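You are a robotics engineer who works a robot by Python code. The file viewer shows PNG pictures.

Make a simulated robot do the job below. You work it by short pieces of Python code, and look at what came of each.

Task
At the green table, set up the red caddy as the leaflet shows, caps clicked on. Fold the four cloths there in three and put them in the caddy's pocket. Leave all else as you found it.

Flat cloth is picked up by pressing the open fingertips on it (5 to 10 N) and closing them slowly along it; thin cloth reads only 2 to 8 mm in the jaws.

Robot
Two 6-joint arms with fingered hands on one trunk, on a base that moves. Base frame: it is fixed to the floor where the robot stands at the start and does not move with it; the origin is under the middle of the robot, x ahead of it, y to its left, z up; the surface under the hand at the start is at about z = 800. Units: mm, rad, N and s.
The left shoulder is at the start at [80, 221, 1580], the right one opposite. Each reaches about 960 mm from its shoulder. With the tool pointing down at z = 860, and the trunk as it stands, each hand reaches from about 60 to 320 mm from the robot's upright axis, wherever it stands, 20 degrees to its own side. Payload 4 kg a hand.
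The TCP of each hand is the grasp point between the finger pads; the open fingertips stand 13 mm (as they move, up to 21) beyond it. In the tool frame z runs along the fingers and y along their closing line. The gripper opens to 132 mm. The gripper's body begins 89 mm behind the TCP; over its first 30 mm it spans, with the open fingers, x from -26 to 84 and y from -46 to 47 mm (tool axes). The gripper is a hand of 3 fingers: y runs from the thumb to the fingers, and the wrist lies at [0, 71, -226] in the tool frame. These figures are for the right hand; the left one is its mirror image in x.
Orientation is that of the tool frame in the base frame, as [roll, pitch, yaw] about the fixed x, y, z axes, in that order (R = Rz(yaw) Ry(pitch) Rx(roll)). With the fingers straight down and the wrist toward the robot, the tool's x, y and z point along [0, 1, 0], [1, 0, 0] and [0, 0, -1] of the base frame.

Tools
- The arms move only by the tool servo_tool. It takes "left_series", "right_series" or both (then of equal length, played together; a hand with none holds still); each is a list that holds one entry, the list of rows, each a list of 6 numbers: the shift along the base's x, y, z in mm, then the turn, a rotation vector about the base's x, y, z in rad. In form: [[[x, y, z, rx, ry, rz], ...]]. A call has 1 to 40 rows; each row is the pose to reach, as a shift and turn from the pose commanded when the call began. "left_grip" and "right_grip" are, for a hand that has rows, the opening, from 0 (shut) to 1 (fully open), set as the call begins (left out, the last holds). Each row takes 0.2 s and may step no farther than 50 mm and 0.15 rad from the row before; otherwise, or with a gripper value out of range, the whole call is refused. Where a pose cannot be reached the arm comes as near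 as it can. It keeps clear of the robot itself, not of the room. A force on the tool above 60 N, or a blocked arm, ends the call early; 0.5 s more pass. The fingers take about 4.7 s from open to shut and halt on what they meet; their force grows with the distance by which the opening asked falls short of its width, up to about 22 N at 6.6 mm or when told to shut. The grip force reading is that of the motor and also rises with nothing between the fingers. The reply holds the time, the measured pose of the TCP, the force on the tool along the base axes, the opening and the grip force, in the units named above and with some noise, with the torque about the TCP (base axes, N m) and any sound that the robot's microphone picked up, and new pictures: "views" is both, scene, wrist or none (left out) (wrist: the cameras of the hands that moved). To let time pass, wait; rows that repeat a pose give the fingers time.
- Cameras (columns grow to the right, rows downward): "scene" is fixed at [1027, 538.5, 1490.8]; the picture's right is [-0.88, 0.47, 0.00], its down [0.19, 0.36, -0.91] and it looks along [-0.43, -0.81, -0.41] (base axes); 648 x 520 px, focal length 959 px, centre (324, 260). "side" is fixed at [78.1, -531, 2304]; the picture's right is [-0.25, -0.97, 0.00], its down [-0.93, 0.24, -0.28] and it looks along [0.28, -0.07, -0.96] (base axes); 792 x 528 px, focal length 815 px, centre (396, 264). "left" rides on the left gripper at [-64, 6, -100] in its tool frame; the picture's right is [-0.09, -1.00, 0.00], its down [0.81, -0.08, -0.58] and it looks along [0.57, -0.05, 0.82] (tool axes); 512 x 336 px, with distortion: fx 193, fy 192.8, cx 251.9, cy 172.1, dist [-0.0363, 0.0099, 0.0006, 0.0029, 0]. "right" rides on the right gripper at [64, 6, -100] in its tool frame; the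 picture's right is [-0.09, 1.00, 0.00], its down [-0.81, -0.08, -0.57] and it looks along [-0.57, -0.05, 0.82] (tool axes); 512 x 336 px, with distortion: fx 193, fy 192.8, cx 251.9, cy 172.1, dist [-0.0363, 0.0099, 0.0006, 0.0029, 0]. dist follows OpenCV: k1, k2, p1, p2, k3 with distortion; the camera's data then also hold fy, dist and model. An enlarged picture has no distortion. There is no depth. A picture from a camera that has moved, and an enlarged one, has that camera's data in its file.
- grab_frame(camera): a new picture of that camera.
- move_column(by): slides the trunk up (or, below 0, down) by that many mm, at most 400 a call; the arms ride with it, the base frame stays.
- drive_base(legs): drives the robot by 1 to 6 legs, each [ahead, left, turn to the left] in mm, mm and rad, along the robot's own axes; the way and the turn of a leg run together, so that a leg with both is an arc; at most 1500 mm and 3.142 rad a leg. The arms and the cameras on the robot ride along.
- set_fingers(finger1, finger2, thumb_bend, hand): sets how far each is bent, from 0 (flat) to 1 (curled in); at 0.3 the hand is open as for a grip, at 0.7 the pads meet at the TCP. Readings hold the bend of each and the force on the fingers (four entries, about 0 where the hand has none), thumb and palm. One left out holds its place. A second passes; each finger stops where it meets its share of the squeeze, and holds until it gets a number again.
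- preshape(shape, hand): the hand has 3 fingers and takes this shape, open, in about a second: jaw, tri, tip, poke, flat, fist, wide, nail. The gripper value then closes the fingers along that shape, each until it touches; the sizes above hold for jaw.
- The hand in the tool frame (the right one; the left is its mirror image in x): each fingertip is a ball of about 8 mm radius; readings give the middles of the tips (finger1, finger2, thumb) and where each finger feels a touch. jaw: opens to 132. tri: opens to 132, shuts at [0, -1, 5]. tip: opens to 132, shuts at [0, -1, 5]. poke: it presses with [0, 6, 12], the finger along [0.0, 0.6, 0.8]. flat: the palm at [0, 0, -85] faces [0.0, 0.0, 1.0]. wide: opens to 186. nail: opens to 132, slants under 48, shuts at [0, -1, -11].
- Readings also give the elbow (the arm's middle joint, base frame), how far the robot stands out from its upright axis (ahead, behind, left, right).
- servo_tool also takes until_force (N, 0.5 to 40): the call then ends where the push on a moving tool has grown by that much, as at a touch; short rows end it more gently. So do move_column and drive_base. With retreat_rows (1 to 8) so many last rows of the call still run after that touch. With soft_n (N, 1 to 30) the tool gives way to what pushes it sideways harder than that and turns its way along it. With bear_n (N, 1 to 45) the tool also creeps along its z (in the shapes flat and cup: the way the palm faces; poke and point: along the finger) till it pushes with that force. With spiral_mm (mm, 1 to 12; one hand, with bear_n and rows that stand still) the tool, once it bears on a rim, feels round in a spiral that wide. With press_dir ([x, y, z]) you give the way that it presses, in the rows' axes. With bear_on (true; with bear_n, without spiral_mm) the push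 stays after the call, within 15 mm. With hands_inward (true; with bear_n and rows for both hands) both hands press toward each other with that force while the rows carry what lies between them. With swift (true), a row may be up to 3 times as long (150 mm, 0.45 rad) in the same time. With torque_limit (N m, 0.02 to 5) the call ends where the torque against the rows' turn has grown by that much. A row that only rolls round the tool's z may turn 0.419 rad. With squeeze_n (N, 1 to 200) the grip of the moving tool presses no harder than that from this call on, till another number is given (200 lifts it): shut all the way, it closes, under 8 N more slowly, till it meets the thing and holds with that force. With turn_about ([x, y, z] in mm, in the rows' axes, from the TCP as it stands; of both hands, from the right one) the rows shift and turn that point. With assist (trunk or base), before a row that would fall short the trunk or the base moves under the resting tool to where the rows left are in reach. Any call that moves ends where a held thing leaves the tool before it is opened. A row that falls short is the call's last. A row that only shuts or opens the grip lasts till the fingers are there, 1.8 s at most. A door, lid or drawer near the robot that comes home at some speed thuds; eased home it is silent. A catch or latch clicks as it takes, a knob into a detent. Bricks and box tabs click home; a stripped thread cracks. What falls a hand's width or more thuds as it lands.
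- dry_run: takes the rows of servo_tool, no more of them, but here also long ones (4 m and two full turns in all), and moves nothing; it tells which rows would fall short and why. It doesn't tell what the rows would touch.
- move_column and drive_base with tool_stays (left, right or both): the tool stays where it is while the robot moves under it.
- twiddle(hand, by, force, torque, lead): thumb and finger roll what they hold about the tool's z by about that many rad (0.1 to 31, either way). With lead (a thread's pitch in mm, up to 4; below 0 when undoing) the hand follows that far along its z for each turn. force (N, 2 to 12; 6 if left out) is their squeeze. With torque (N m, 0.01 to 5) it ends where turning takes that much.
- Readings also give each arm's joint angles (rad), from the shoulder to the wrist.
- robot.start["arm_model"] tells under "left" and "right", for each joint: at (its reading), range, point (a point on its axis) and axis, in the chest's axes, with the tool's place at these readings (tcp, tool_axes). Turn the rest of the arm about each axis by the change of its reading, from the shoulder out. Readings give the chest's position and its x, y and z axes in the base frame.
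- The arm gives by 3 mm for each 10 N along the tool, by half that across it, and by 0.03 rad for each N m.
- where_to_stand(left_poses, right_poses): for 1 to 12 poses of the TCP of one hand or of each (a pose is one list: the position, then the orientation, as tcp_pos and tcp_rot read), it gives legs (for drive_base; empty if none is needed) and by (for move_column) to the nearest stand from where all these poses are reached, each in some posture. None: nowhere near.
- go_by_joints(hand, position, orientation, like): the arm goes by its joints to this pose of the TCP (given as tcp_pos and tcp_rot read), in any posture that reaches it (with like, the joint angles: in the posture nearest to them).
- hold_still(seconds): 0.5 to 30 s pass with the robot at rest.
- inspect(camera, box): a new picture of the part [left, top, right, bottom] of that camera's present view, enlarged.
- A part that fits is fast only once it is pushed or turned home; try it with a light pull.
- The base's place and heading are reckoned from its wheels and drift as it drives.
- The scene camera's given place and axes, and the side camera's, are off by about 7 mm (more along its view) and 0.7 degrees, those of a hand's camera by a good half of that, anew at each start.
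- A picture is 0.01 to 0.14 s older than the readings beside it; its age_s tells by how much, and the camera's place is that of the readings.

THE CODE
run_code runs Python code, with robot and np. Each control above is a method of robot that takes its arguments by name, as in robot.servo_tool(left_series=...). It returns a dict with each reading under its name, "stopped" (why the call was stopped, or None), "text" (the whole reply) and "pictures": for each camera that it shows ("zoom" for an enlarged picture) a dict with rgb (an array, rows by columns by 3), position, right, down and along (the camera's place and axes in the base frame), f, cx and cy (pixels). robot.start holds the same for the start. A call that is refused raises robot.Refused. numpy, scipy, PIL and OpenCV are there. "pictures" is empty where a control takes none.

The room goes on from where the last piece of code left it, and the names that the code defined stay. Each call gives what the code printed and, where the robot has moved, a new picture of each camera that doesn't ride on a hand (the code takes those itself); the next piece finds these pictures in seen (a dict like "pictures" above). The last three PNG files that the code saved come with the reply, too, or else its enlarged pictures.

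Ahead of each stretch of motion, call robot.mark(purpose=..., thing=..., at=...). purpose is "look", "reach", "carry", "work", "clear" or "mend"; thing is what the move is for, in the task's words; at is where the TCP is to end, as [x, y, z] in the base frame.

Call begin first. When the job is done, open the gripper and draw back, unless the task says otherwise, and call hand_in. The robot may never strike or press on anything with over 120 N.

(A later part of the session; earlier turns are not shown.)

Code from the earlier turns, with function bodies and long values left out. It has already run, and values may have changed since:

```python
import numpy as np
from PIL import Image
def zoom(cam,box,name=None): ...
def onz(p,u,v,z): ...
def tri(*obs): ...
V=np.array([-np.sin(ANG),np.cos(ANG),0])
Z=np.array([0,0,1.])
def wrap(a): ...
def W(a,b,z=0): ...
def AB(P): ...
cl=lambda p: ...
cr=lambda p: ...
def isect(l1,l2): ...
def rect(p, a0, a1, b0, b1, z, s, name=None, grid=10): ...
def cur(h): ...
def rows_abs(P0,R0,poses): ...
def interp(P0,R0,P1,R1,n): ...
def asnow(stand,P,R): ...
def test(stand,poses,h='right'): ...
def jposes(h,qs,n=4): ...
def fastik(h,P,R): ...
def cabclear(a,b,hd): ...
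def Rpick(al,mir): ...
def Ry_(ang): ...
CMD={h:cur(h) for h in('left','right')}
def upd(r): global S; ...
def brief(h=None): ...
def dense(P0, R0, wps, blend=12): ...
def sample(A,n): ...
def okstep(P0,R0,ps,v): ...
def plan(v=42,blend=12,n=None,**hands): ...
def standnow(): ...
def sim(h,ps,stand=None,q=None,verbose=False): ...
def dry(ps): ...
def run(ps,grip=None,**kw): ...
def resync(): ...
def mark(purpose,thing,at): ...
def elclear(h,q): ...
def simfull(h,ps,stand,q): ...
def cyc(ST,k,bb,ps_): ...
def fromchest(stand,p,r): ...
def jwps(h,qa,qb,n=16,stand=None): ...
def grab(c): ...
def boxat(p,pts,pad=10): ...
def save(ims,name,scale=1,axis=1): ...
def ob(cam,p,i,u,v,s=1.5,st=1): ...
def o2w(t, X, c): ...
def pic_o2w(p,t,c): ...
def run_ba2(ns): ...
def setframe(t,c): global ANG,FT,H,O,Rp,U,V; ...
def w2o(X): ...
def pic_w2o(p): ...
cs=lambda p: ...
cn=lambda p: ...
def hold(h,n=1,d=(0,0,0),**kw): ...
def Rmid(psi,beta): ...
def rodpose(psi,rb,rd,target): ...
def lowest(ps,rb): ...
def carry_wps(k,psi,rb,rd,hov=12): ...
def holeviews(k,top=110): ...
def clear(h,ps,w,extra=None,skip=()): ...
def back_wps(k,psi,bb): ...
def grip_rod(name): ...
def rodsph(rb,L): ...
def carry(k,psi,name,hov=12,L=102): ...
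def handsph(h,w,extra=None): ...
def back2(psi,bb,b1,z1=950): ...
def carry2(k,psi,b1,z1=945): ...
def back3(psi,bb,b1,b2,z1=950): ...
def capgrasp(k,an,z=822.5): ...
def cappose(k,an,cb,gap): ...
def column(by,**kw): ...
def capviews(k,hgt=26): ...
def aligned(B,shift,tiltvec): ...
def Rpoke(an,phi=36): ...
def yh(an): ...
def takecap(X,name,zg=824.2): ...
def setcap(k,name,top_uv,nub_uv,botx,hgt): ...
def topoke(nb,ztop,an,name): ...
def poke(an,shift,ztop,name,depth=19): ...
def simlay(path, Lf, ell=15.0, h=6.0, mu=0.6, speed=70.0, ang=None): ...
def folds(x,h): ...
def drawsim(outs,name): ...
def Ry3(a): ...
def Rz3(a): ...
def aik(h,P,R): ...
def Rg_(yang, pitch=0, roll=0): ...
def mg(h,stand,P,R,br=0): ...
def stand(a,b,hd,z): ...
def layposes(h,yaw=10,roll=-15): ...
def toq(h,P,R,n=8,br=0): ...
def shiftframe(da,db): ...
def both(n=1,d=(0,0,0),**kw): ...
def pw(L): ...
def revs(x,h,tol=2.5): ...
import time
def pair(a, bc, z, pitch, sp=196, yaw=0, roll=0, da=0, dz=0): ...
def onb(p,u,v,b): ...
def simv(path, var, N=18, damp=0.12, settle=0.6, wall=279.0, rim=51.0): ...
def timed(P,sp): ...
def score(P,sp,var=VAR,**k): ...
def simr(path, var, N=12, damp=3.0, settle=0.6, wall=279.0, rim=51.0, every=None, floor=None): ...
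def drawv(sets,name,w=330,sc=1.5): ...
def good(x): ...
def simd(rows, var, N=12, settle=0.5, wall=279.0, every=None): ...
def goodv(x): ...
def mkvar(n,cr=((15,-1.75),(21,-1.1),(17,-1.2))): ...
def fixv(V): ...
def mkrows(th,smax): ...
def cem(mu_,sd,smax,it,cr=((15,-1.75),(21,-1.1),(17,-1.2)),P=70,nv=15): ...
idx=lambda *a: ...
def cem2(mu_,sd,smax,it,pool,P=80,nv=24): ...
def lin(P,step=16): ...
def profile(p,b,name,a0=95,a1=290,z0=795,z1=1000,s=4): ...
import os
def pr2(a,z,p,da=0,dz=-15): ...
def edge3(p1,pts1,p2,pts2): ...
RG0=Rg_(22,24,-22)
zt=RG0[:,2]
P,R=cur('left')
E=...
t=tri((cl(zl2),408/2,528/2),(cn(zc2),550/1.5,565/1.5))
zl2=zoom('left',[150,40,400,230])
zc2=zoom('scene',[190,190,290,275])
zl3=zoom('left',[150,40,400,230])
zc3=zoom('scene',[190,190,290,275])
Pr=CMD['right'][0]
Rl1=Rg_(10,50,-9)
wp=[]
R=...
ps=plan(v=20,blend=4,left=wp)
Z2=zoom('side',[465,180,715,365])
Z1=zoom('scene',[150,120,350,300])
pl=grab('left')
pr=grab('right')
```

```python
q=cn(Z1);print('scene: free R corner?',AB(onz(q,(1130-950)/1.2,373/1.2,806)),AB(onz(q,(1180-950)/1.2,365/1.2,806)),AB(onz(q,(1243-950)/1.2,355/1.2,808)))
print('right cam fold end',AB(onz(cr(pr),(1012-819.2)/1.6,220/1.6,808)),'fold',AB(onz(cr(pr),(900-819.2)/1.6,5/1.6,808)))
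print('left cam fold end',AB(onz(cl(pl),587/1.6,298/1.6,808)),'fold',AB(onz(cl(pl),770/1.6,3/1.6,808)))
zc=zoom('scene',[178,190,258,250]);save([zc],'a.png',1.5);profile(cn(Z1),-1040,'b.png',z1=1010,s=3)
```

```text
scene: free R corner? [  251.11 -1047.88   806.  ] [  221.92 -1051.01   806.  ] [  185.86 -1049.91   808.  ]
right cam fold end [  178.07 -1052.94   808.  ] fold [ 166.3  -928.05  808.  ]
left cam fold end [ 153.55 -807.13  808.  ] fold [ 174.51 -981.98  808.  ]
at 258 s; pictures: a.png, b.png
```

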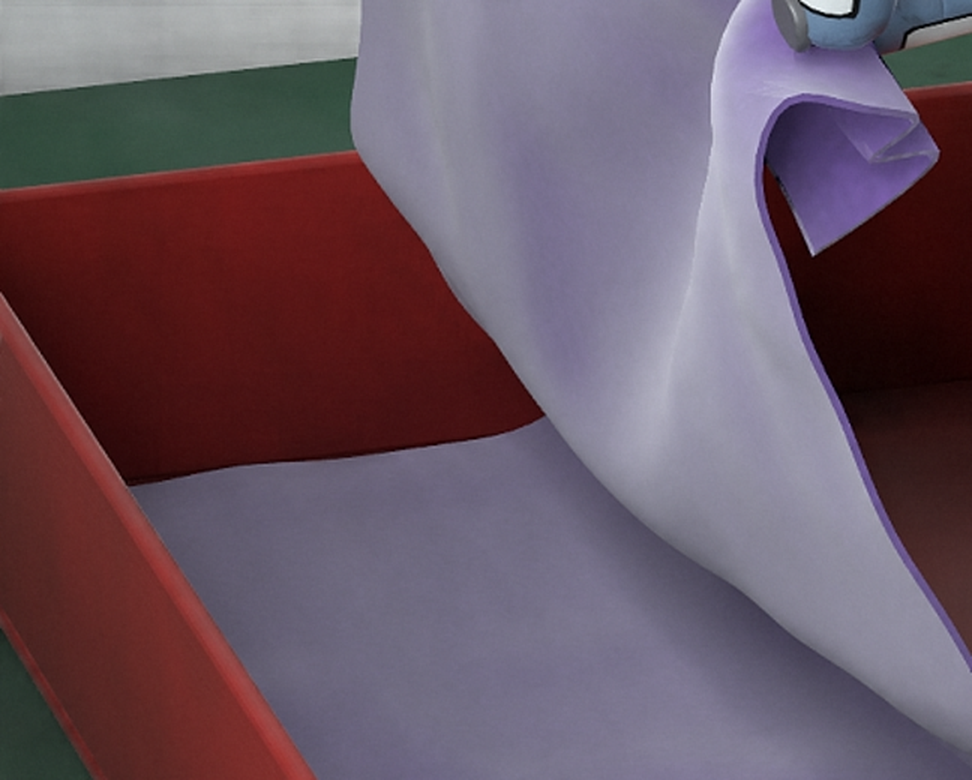

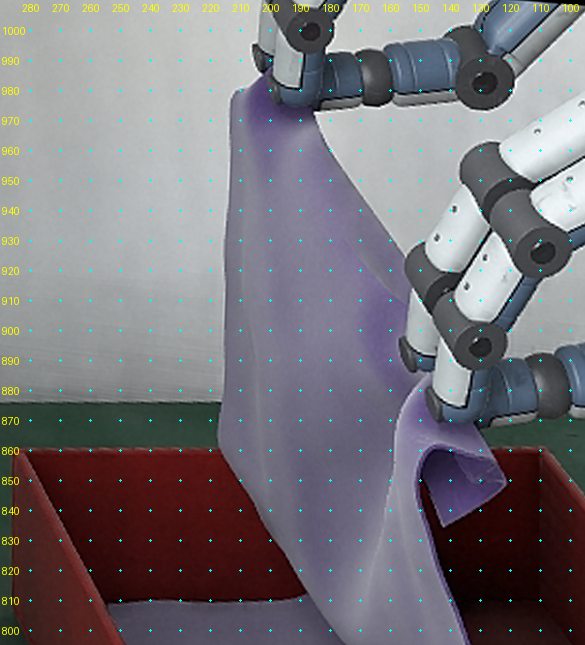

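```python
def pr2(a,z,p,da=0,dz=-35,db=0): return {'left':(W(a+da,-812.5+db,z+dz),Rg_(10,p,-9)),'right':(W(a,-1000+db,z),Rg_(4,p,-5-min(6,p/8)))}
L=[pr2(160,1035,55),pr2(141,1071,61)]
ps=plan(v=18,blend=8,**pw(L));print(len(ps['left']),{h:sim(h,ps[h])['worst'][:2] for h in ps},{h:clear(h,ps[h],0) for h in ps},dry(ps).split('\n')[0])
mark('mend','purple cloth',L[-1]['right'][0])
run(ps);brief()
Z2=zoom('side',[465,180,715,365]);Z1=zoom('scene',[150,120,350,300]);save([Z2,Z1],'a.png',1.2)
rect(cs(Z2),90,300,-1070,-740,806,3,'b.png',grid=10)
```

```text
7 {'left': (np.float64(0.41), 6), 'right': (np.float64(0.26), 6)} {'left': {}, 'right': {}} every row is in reach
t=259.9 stop=None
left: ab=[ 141.33 -812.3  1035.6 ] F=[-0.1, 1.1, -1.7] M=[-0.23, -0.27, -0.14] w=0.0 gf=21.6 ff=[0.0, 0.1, 0.1, 0.0, 0.0, 0.0] tips=[[-11.8, 5.8, 5.6], [11.3, 6.9, 7.0], [0.3, -7.3, 5.1]] q=[-1.145, 0.429, 0.0, 1.463, -0.368, -1.602, 1.623]
right: ab=[ 141.29 -999.36 1070.7 ] F=[-0.1, -1.2, -0.9] M=[0.05, -0.12, 0.18] w=0.0 gf=21.7 ff=[0.0, 0.0, 0.0, 0.1, 0.0, 0.0] tips=[[12.1, 5.3, 5.4], [-11.8, 3.6, 5.9], [-0.3, -4.4, 5.1]] q=[0.627, 0.044, 0.0, 2.108, 0.201, -1.754, -1.035]
at 261 s; pictures: scene, side, a.png, b.png
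```

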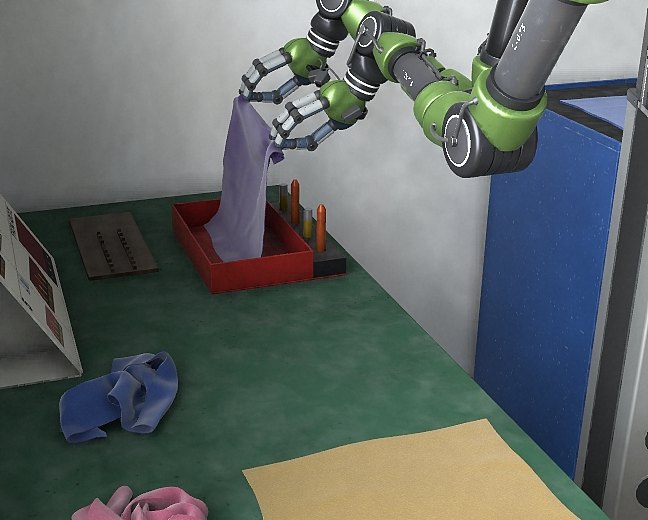

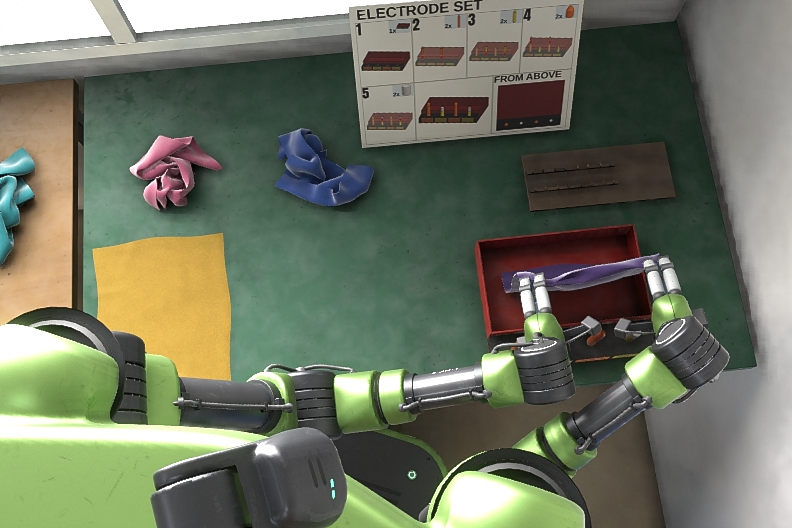

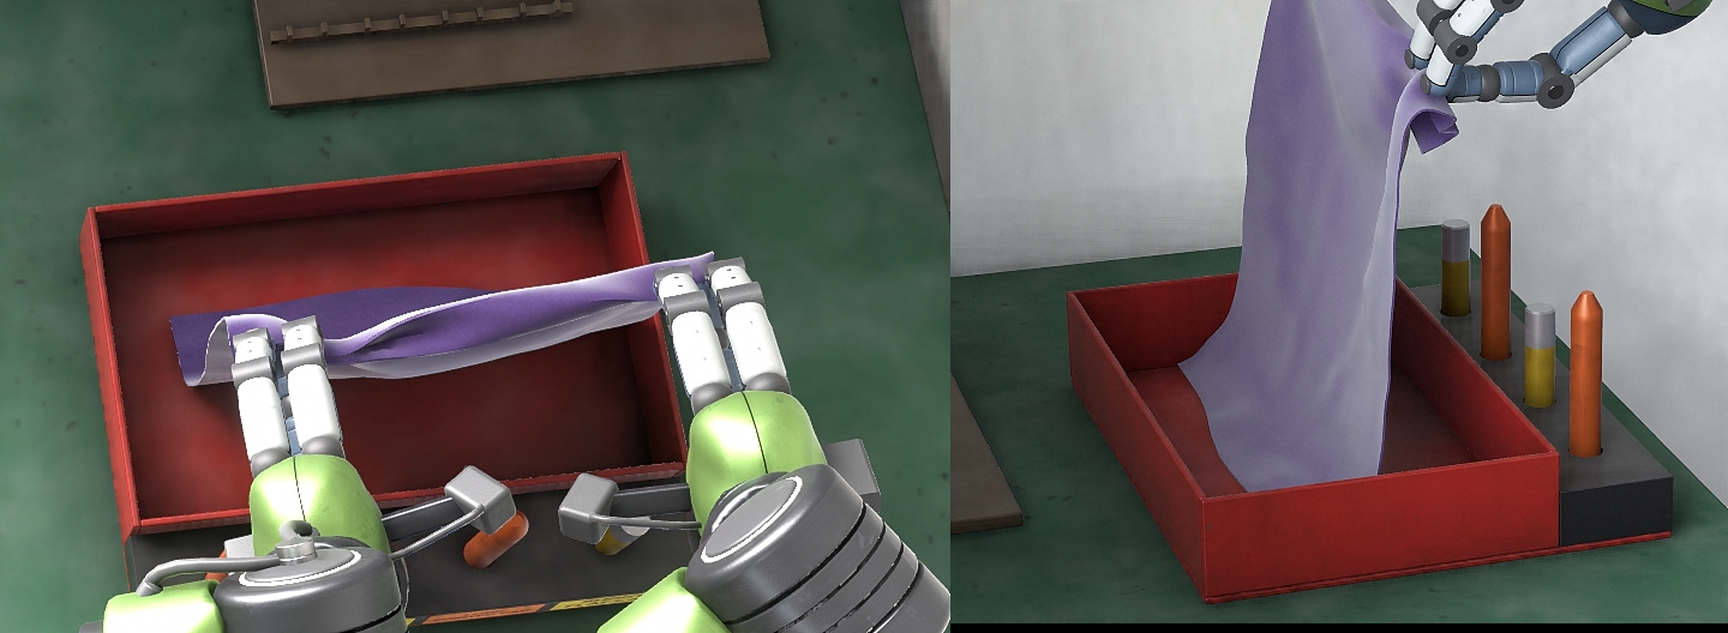

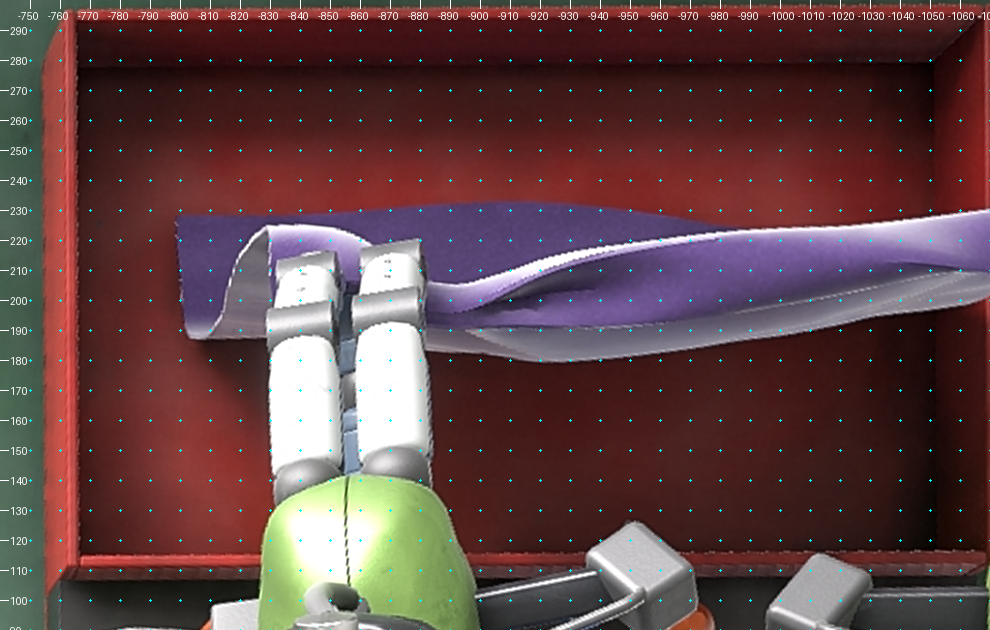

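```python
def pr2(a,z,p,da=0,dz=-18,db=6): return {'left':(W(a+da,-810.5+db,z+dz),Rg_(10,p,-9)),'right':(W(a,-1000+db,z),Rg_(4,p,-5-min(6,p/8)))}
L=[pr2(146,1071,61,db=10)]
ps=plan(v=8,**pw(L))
run(ps);brief()
Z2=zoom('side',[465,180,715,365]);Z1=zoom('scene',[150,120,350,300]);save([Z2,Z1],'a.png',1.2)
rect(cs(Z2),90,300,-1070,-740,806,3,'b.png',grid=10)
```

```text
t=261.9 stop=None
left: ab=[ 146.25 -800.27 1052.7 ] F=[-0.5, 0.7, -1.1] M=[-0.18, -0.23, -0.07] w=0.0 gf=22.3 ff=[0.0, 0.1, 0.0, 0.0, 0.1, 0.1] tips=[[-11.8, 5.8, 5.6], [11.3, 6.9, 7.0], [0.3, -7.3, 5.1]] q=[-1.134, 0.408, 0.0, 1.545, -0.367, -1.656, 1.59]
right: ab=[ 146.13 -989.56 1070.9 ] F=[-0.5, -1.6, -0.3] M=[0.11, -0.11, 0.29] w=0.0 gf=22.2 ff=[0.0, 0.0, 0.1, 0.1, 0.0, 0.1] tips=[[12.1, 5.3, 5.4], [-11.8, 3.6, 5.9], [-0.3, -4.4, 5.1]] q=[0.6, 0.03, 0.0, 2.126, 0.19, -1.752, -1.014]
at 263 s; pictures: scene, side, a.png, b.png
```

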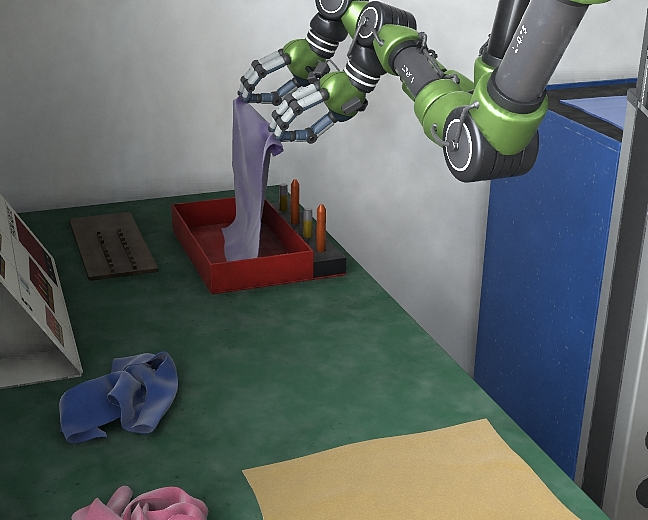

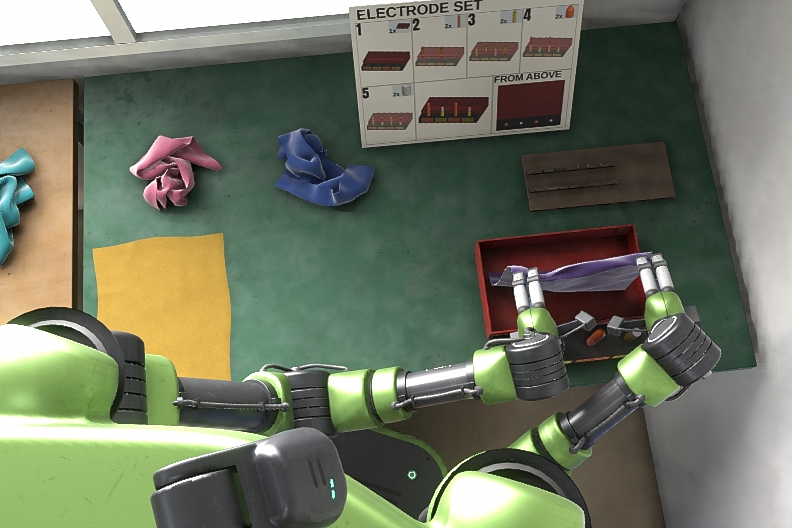

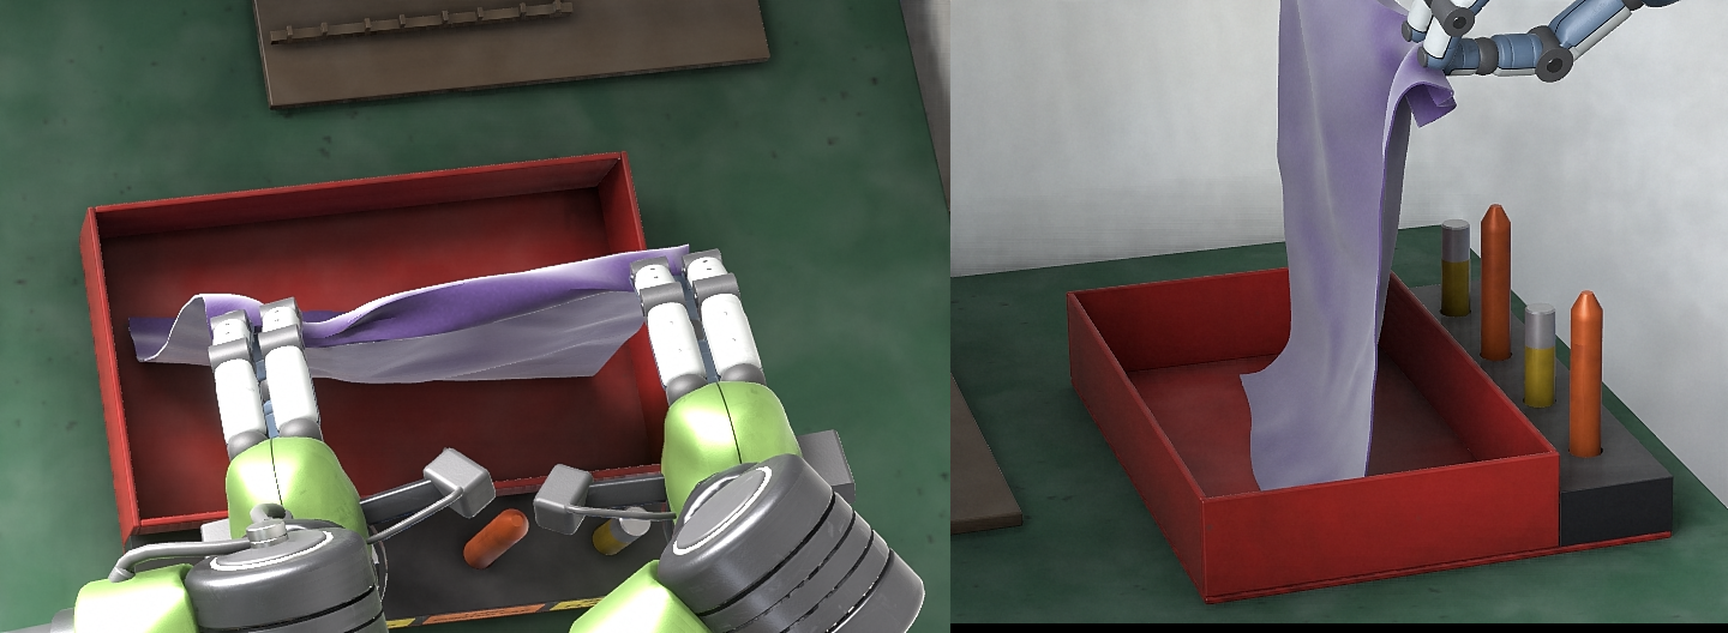

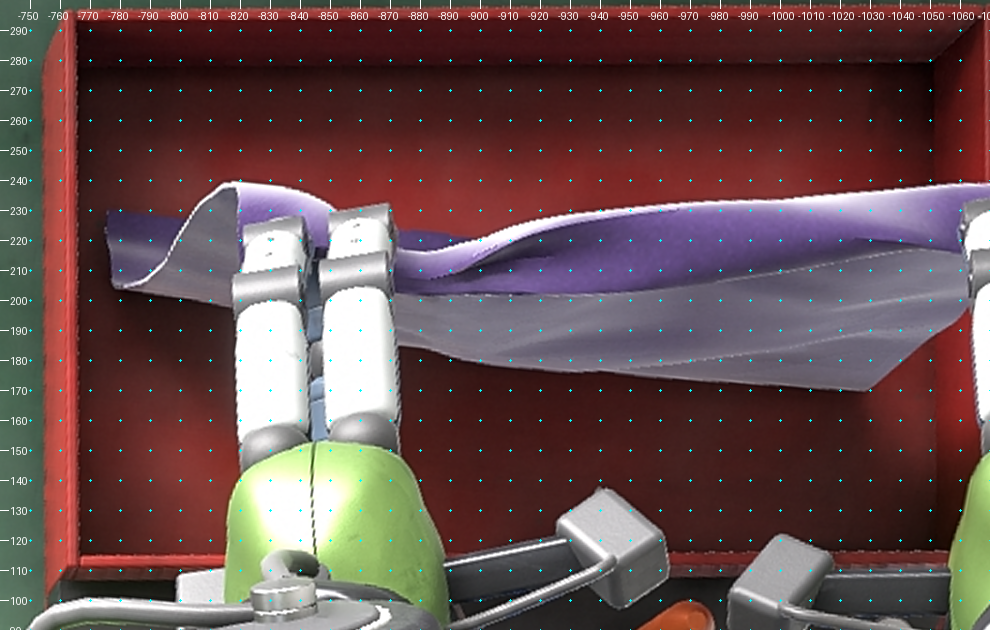

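```python
def pr2(a,z,p,da=0,dz=-19,db=7): return {'left':(W(a+da,-810.5+db,z+dz),Rg_(10,p,-9)),'right':(W(a,-1000+db,z),Rg_(4,p,-5-min(6,p/8)))}
L=[pr2(172,1104,65),pr2(240,1113,67)]
ps=plan(v=14,**pw(L));print(len(ps['left']),{h:sim(h,ps[h])['worst'][:2] for h in ps})
mark('mend','purple cloth',L[-1]['right'][0])
run(ps);brief();time.sleep(1.5)
Z2=zoom('side',[465,180,715,365]);Z1=zoom('scene',[150,120,350,300]);save([Z2,Z1],'a.png',1.2)
pl=grab('left');pr=grab('right');save([pl,pr],'c.png',1.6)
```

```text
10 {'left': (np.float64(0.34), 3), 'right': (np.float64(0.25), 2)}
t=266.8 stop=None
left: ab=[ 240.16 -803.26 1093.8 ] F=[-0.4, -0.2, -0.3] M=[-0.05, -0.12, 0.03] w=0.0 gf=21.9 ff=[0.0, 0.1, 0.0, 0.0, 0.0, 0.0] tips=[[-11.8, 5.8, 5.6], [11.3, 6.9, 7.0], [0.3, -7.3, 5.1]] q=[-0.99, 0.461, 0.0, 1.534, -0.421, -1.618, 1.436]
right: ab=[ 239.77 -992.8  1112.5 ] F=[-0.6, -1.2, -0.5] M=[0.04, -0.14, 0.24] w=0.0 gf=21.9 ff=[0.0, 0.0, 0.0, 0.1, 0.0, 0.1] tips=[[12.1, 5.3, 5.4], [-11.8, 3.6, 5.9], [-0.3, -4.4, 5.1]] q=[0.449, 0.185, 0.0, 2.011, 0.201, -1.703, -0.86]
at 268 s; pictures: scene, side, a.png, c.png
```

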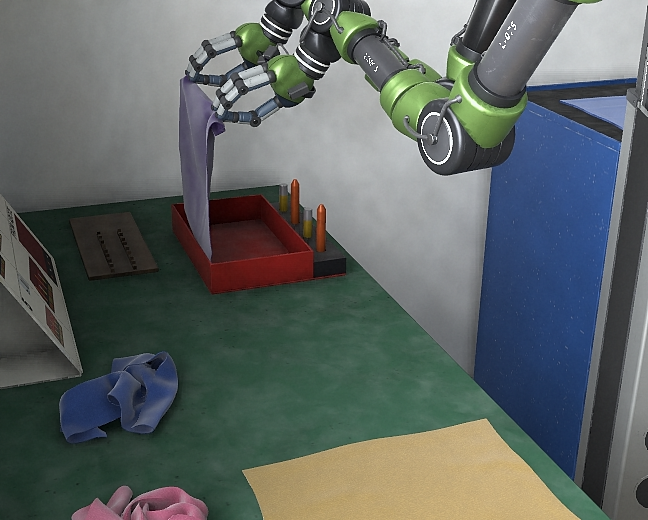

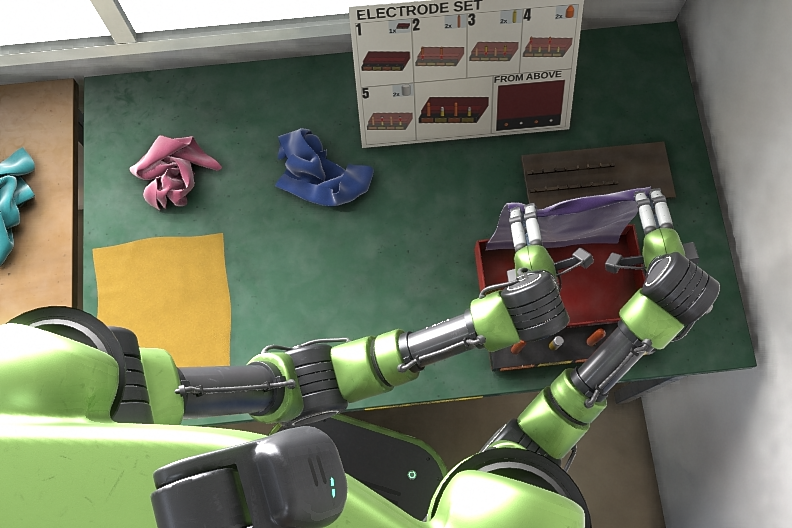

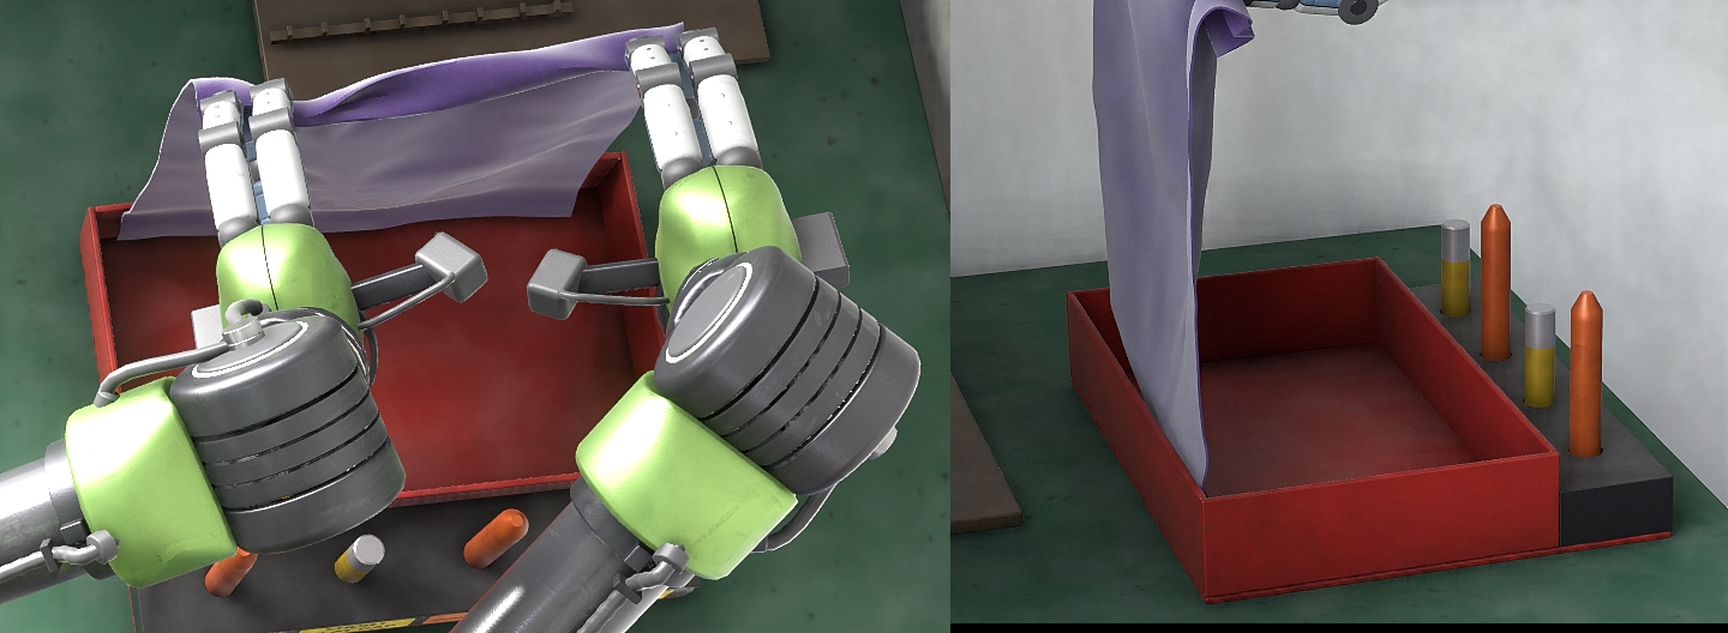

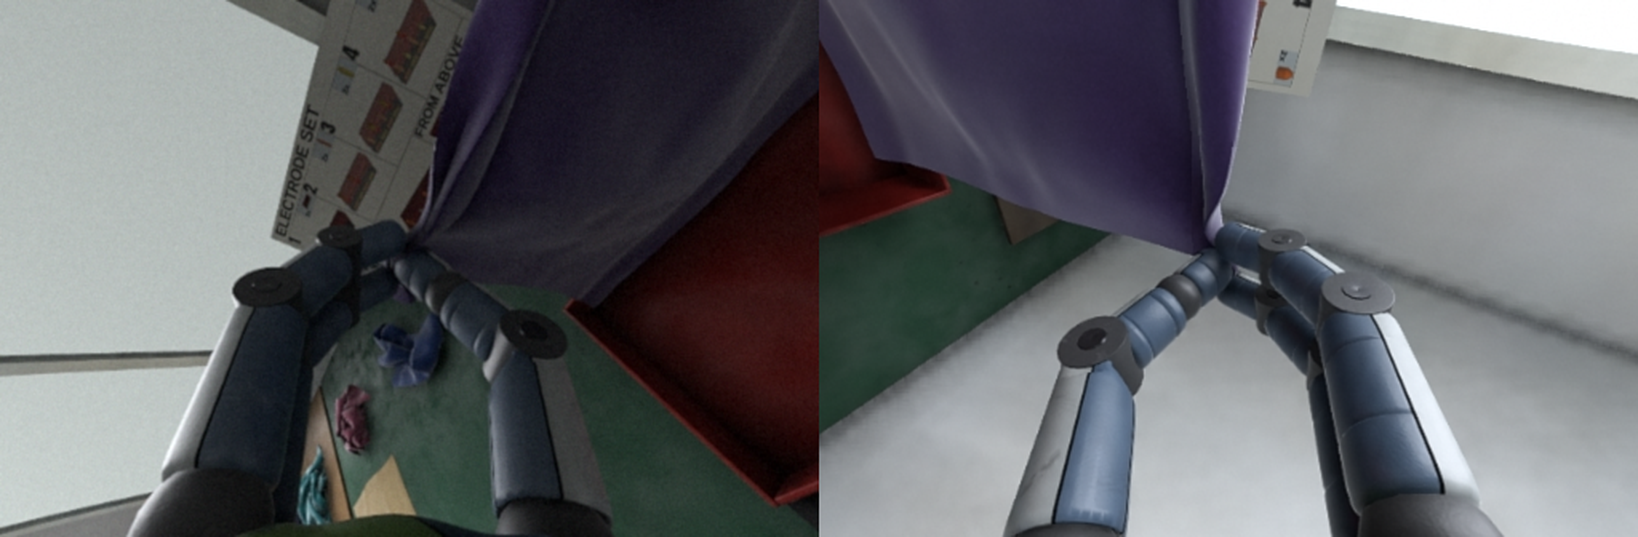

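```python
print(AB(tri((cs(Z2),117/1.2,239/1.2),(cl(pl),597/1.6,306/1.6))[0]),AB(tri((cs(Z2),571/1.2,216/1.2),(cr(pr),(874-819.2)/1.6,157/1.6))[0]))
print('crease',AB(tri((cs(Z2),577/1.2,188/1.2),(cr(pr),(912-819.2)/1.6,163/1.6))[0]),AB(tri((cs(Z2),577/1.2,188/1.2),(cn(Z1),(1111-950)/1.2,298/1.2))[0]))
rect(cs(Z2),200,300,-1070,-740,825,3,'b.png',grid=10)
```

```text
[ 271.23 -772.36  827.5 ] [  271.07 -1040.49   781.2 ]
crease [  268.02 -1027.19   844.6 ] [  264.16 -1022.19   860.7 ]
at 268 s; pictures: b.png
```

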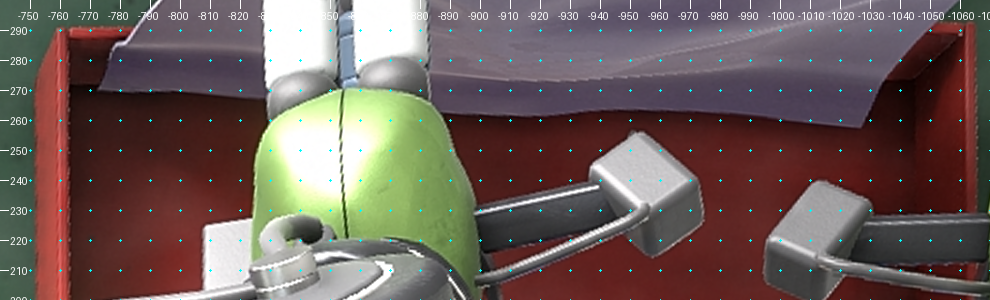

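```python
L=[pr2(a,z,p,0,-16,5) for a,z,p in((154,1093,63),(168,1028,57),(170,995,50))]
ps=pw(L);print({h:sim(h,ps[h])['worst'][:2] for h in ps},{h:clear(h,ps[h],0) for h in ps})
mark('work','purple cloth',L[-1]['right'][0])
run(ps,swift=True);brief();time.sleep(.5)
def look(bp=-1030,z=806):
    global Z1,Z2,pl,pr
    Z2=zoom('side',[465,180,715,365]);Z1=zoom('scene',[150,140,350,300]);pl=grab('left');pr=grab('right')
    rect(cs(Z2),90,300,-1070,-740,z,2.6,'b.png',grid=10);profile(cn(Z1),bp,'p.png',z1=930,s=3.4);A=np.array(Image.open('p.png'));os.remove('p.png')
    save([np.array(Image.open('b.png')),A],'b.png');save([Z2,Z1],'a.png',1.2);save([pl,pr],'c.png',1.6)
look()
```

```text
{'left': (np.float64(0.32), 0), 'right': (np.float64(0.23), 0)} {'left': {}, 'right': {}}
t=269.5 stop=None
left: ab=[ 170.09 -805.08  978.5 ] F=[-0.6, 1.3, -1.2] M=[-0.24, -0.24, -0.12] w=0.0 gf=22.0 ff=[0.0, 0.0, 0.1, 0.0, 0.0, 0.0] tips=[[-11.8, 5.8, 5.6], [11.3, 6.9, 7.0], [0.3, -7.3, 5.1]] q=[-1.026, 0.398, 0.0, 1.424, -0.152, -1.524, 1.555]
right: ab=[ 169.8 -994.6  994.7] F=[-0.6, -1.1, -0.1] M=[0.13, -0.11, 0.2] w=0.0 gf=22.3 ff=[0.0, 0.1, 0.1, 0.1, 0.1, 0.1] tips=[[12.1, 5.3, 5.4], [-11.8, 3.6, 5.9], [-0.3, -4.4, 5.1]] q=[0.475, 0.063, 0.0, 1.934, -0.012, -1.698, -0.946]
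at 271 s; pictures: scene, side, b.png, a.png, c.png
```

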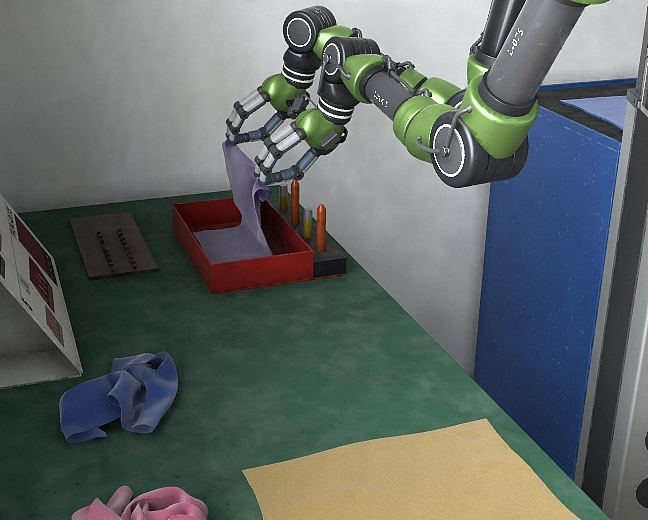

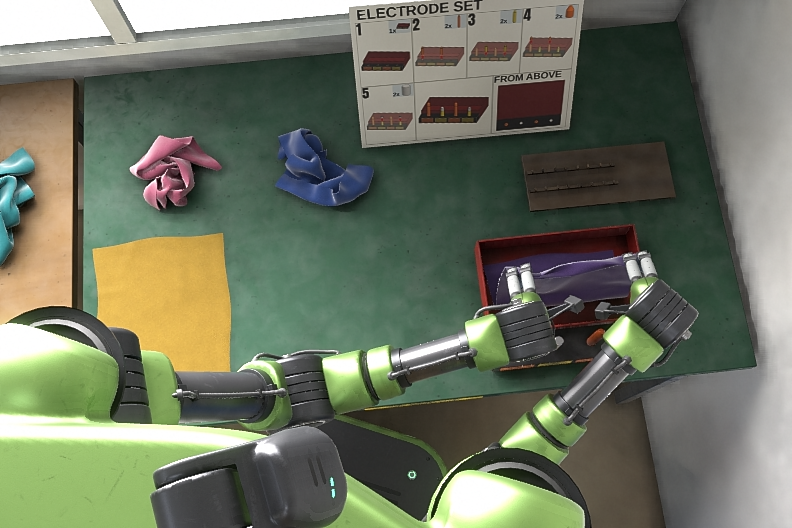

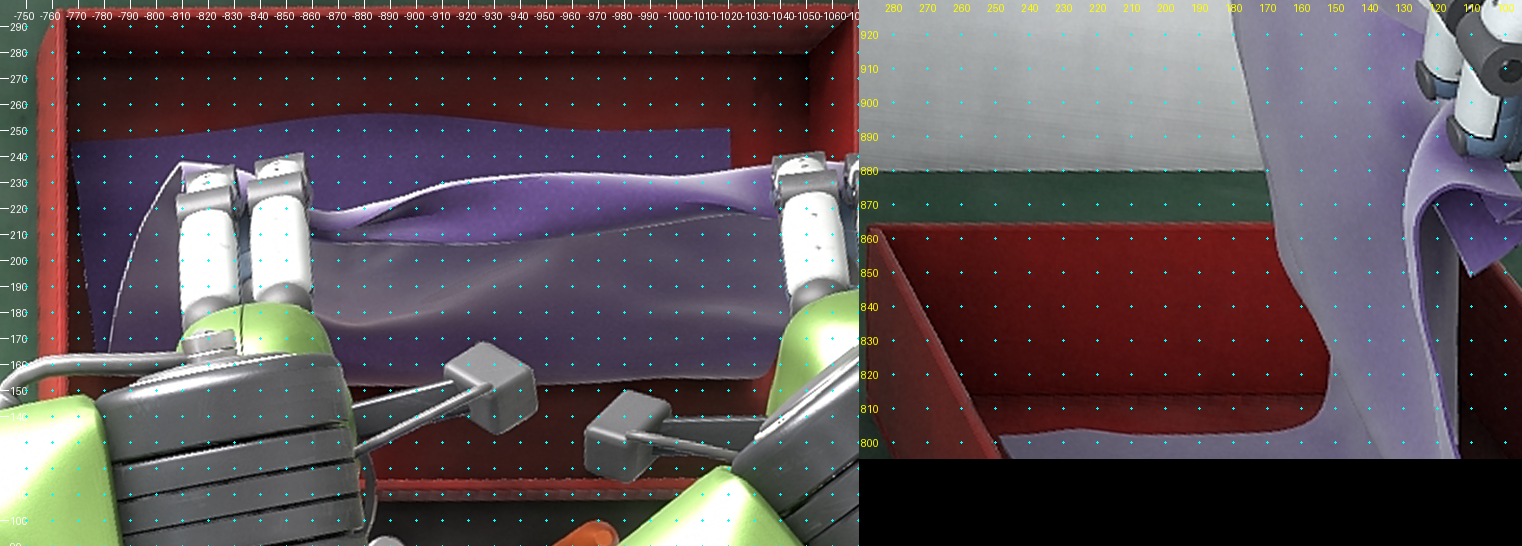

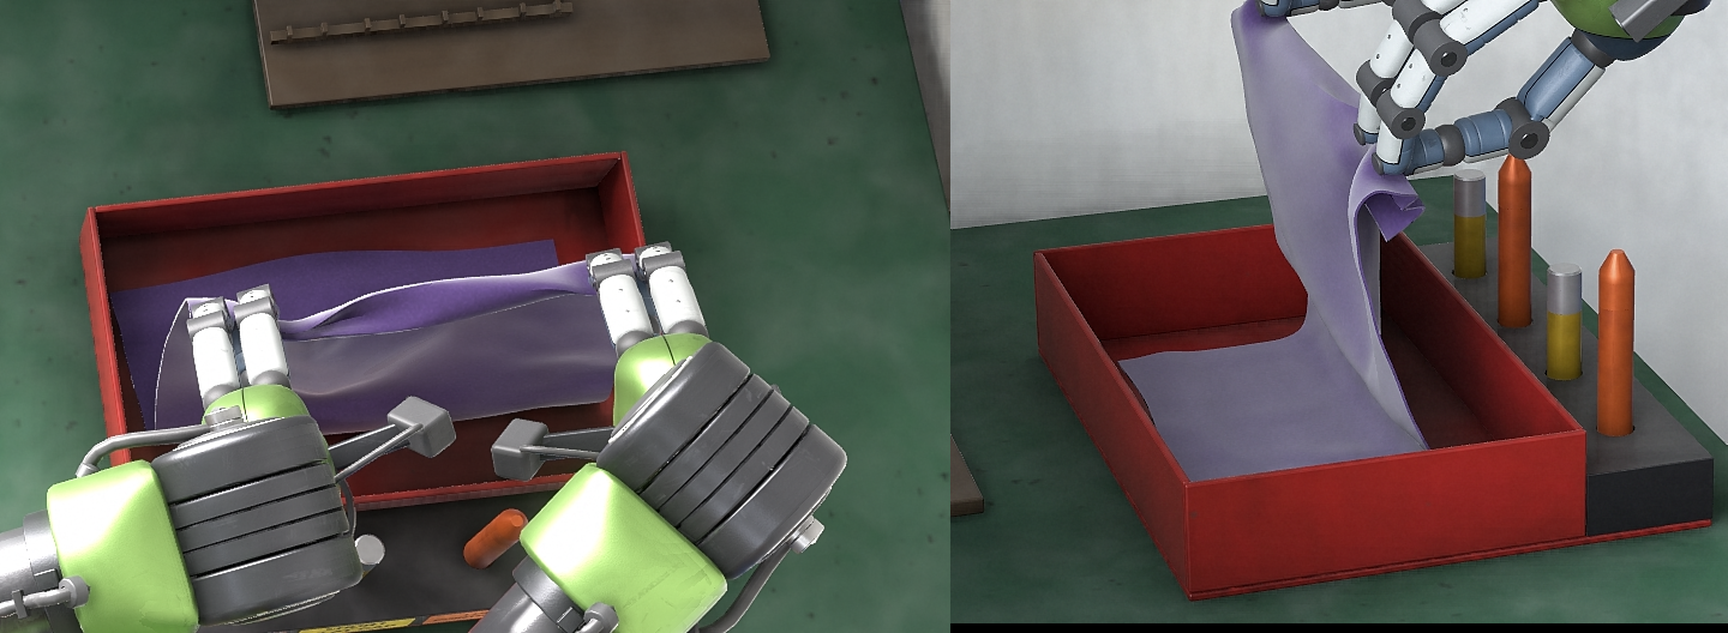

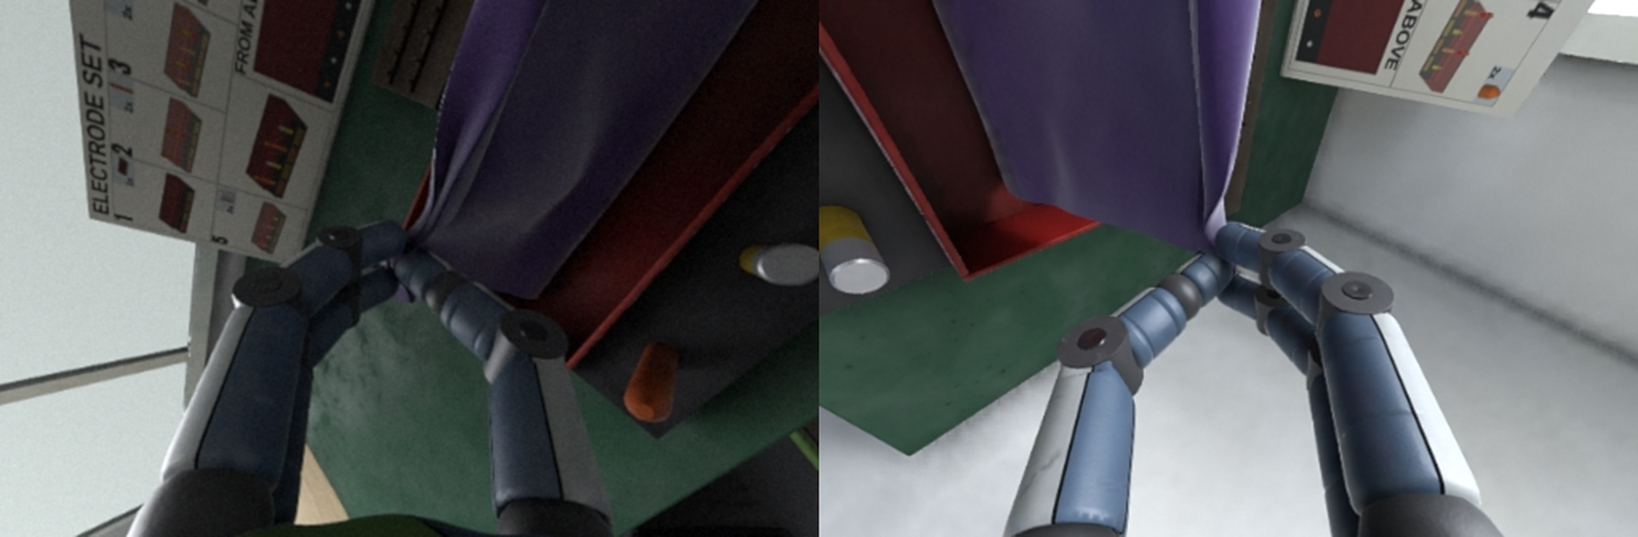

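```python
L=[pr2(196,975,43,0,-16,6),pr2(256,903,25,0,-16,8)]
ps=plan(v=16,blend=6,**pw(L));print(len(ps['left']),{h:sim(h,ps[h])['worst'][:2] for h in ps},{h:clear(h,ps[h],0) for h in ps},dry(ps).split('\n')[0])
mark('work','purple cloth',L[-1]['right'][0])
run(ps);brief();look(-1025)
```

```text
10 {'left': (np.float64(0.48), 0), 'right': (np.float64(0.2), 7)} {'left': {'wF': (22, 9.75, 28)}, 'right': {}} every row is in reach
t=273.0 stop=None
left: ab=[ 255.93 -802.59  886.7 ] F=[0.0, 1.5, -0.2] M=[-0.29, -0.06, -0.04] w=0.0 gf=22.0 ff=[0.0, 0.1, 0.1, 0.1, 0.0, 0.0] tips=[[-12.0, 5.1, 6.4], [11.9, 5.9, 7.0], [0.5, -8.0, 5.0]] q=[-0.7, 0.543, 0.0, 1.031, 0.349, -1.45, 1.208]
right: ab=[ 256.09 -991.74  903.1 ] F=[-0.1, -0.3, 0.0] M=[0.01, -0.04, 0.04] w=0.0 gf=21.9 ff=[0.0, 0.0, 0.0, 0.1, 0.0, 0.0] tips=[[12.1, 5.3, 5.4], [-11.8, 3.6, 5.9], [-0.3, -4.4, 5.1]] q=[0.206, 0.4, 0.0, 1.314, -0.311, -1.808, -0.714]
at 275 s; pictures: scene, side, b.png, a.png, c.png
```

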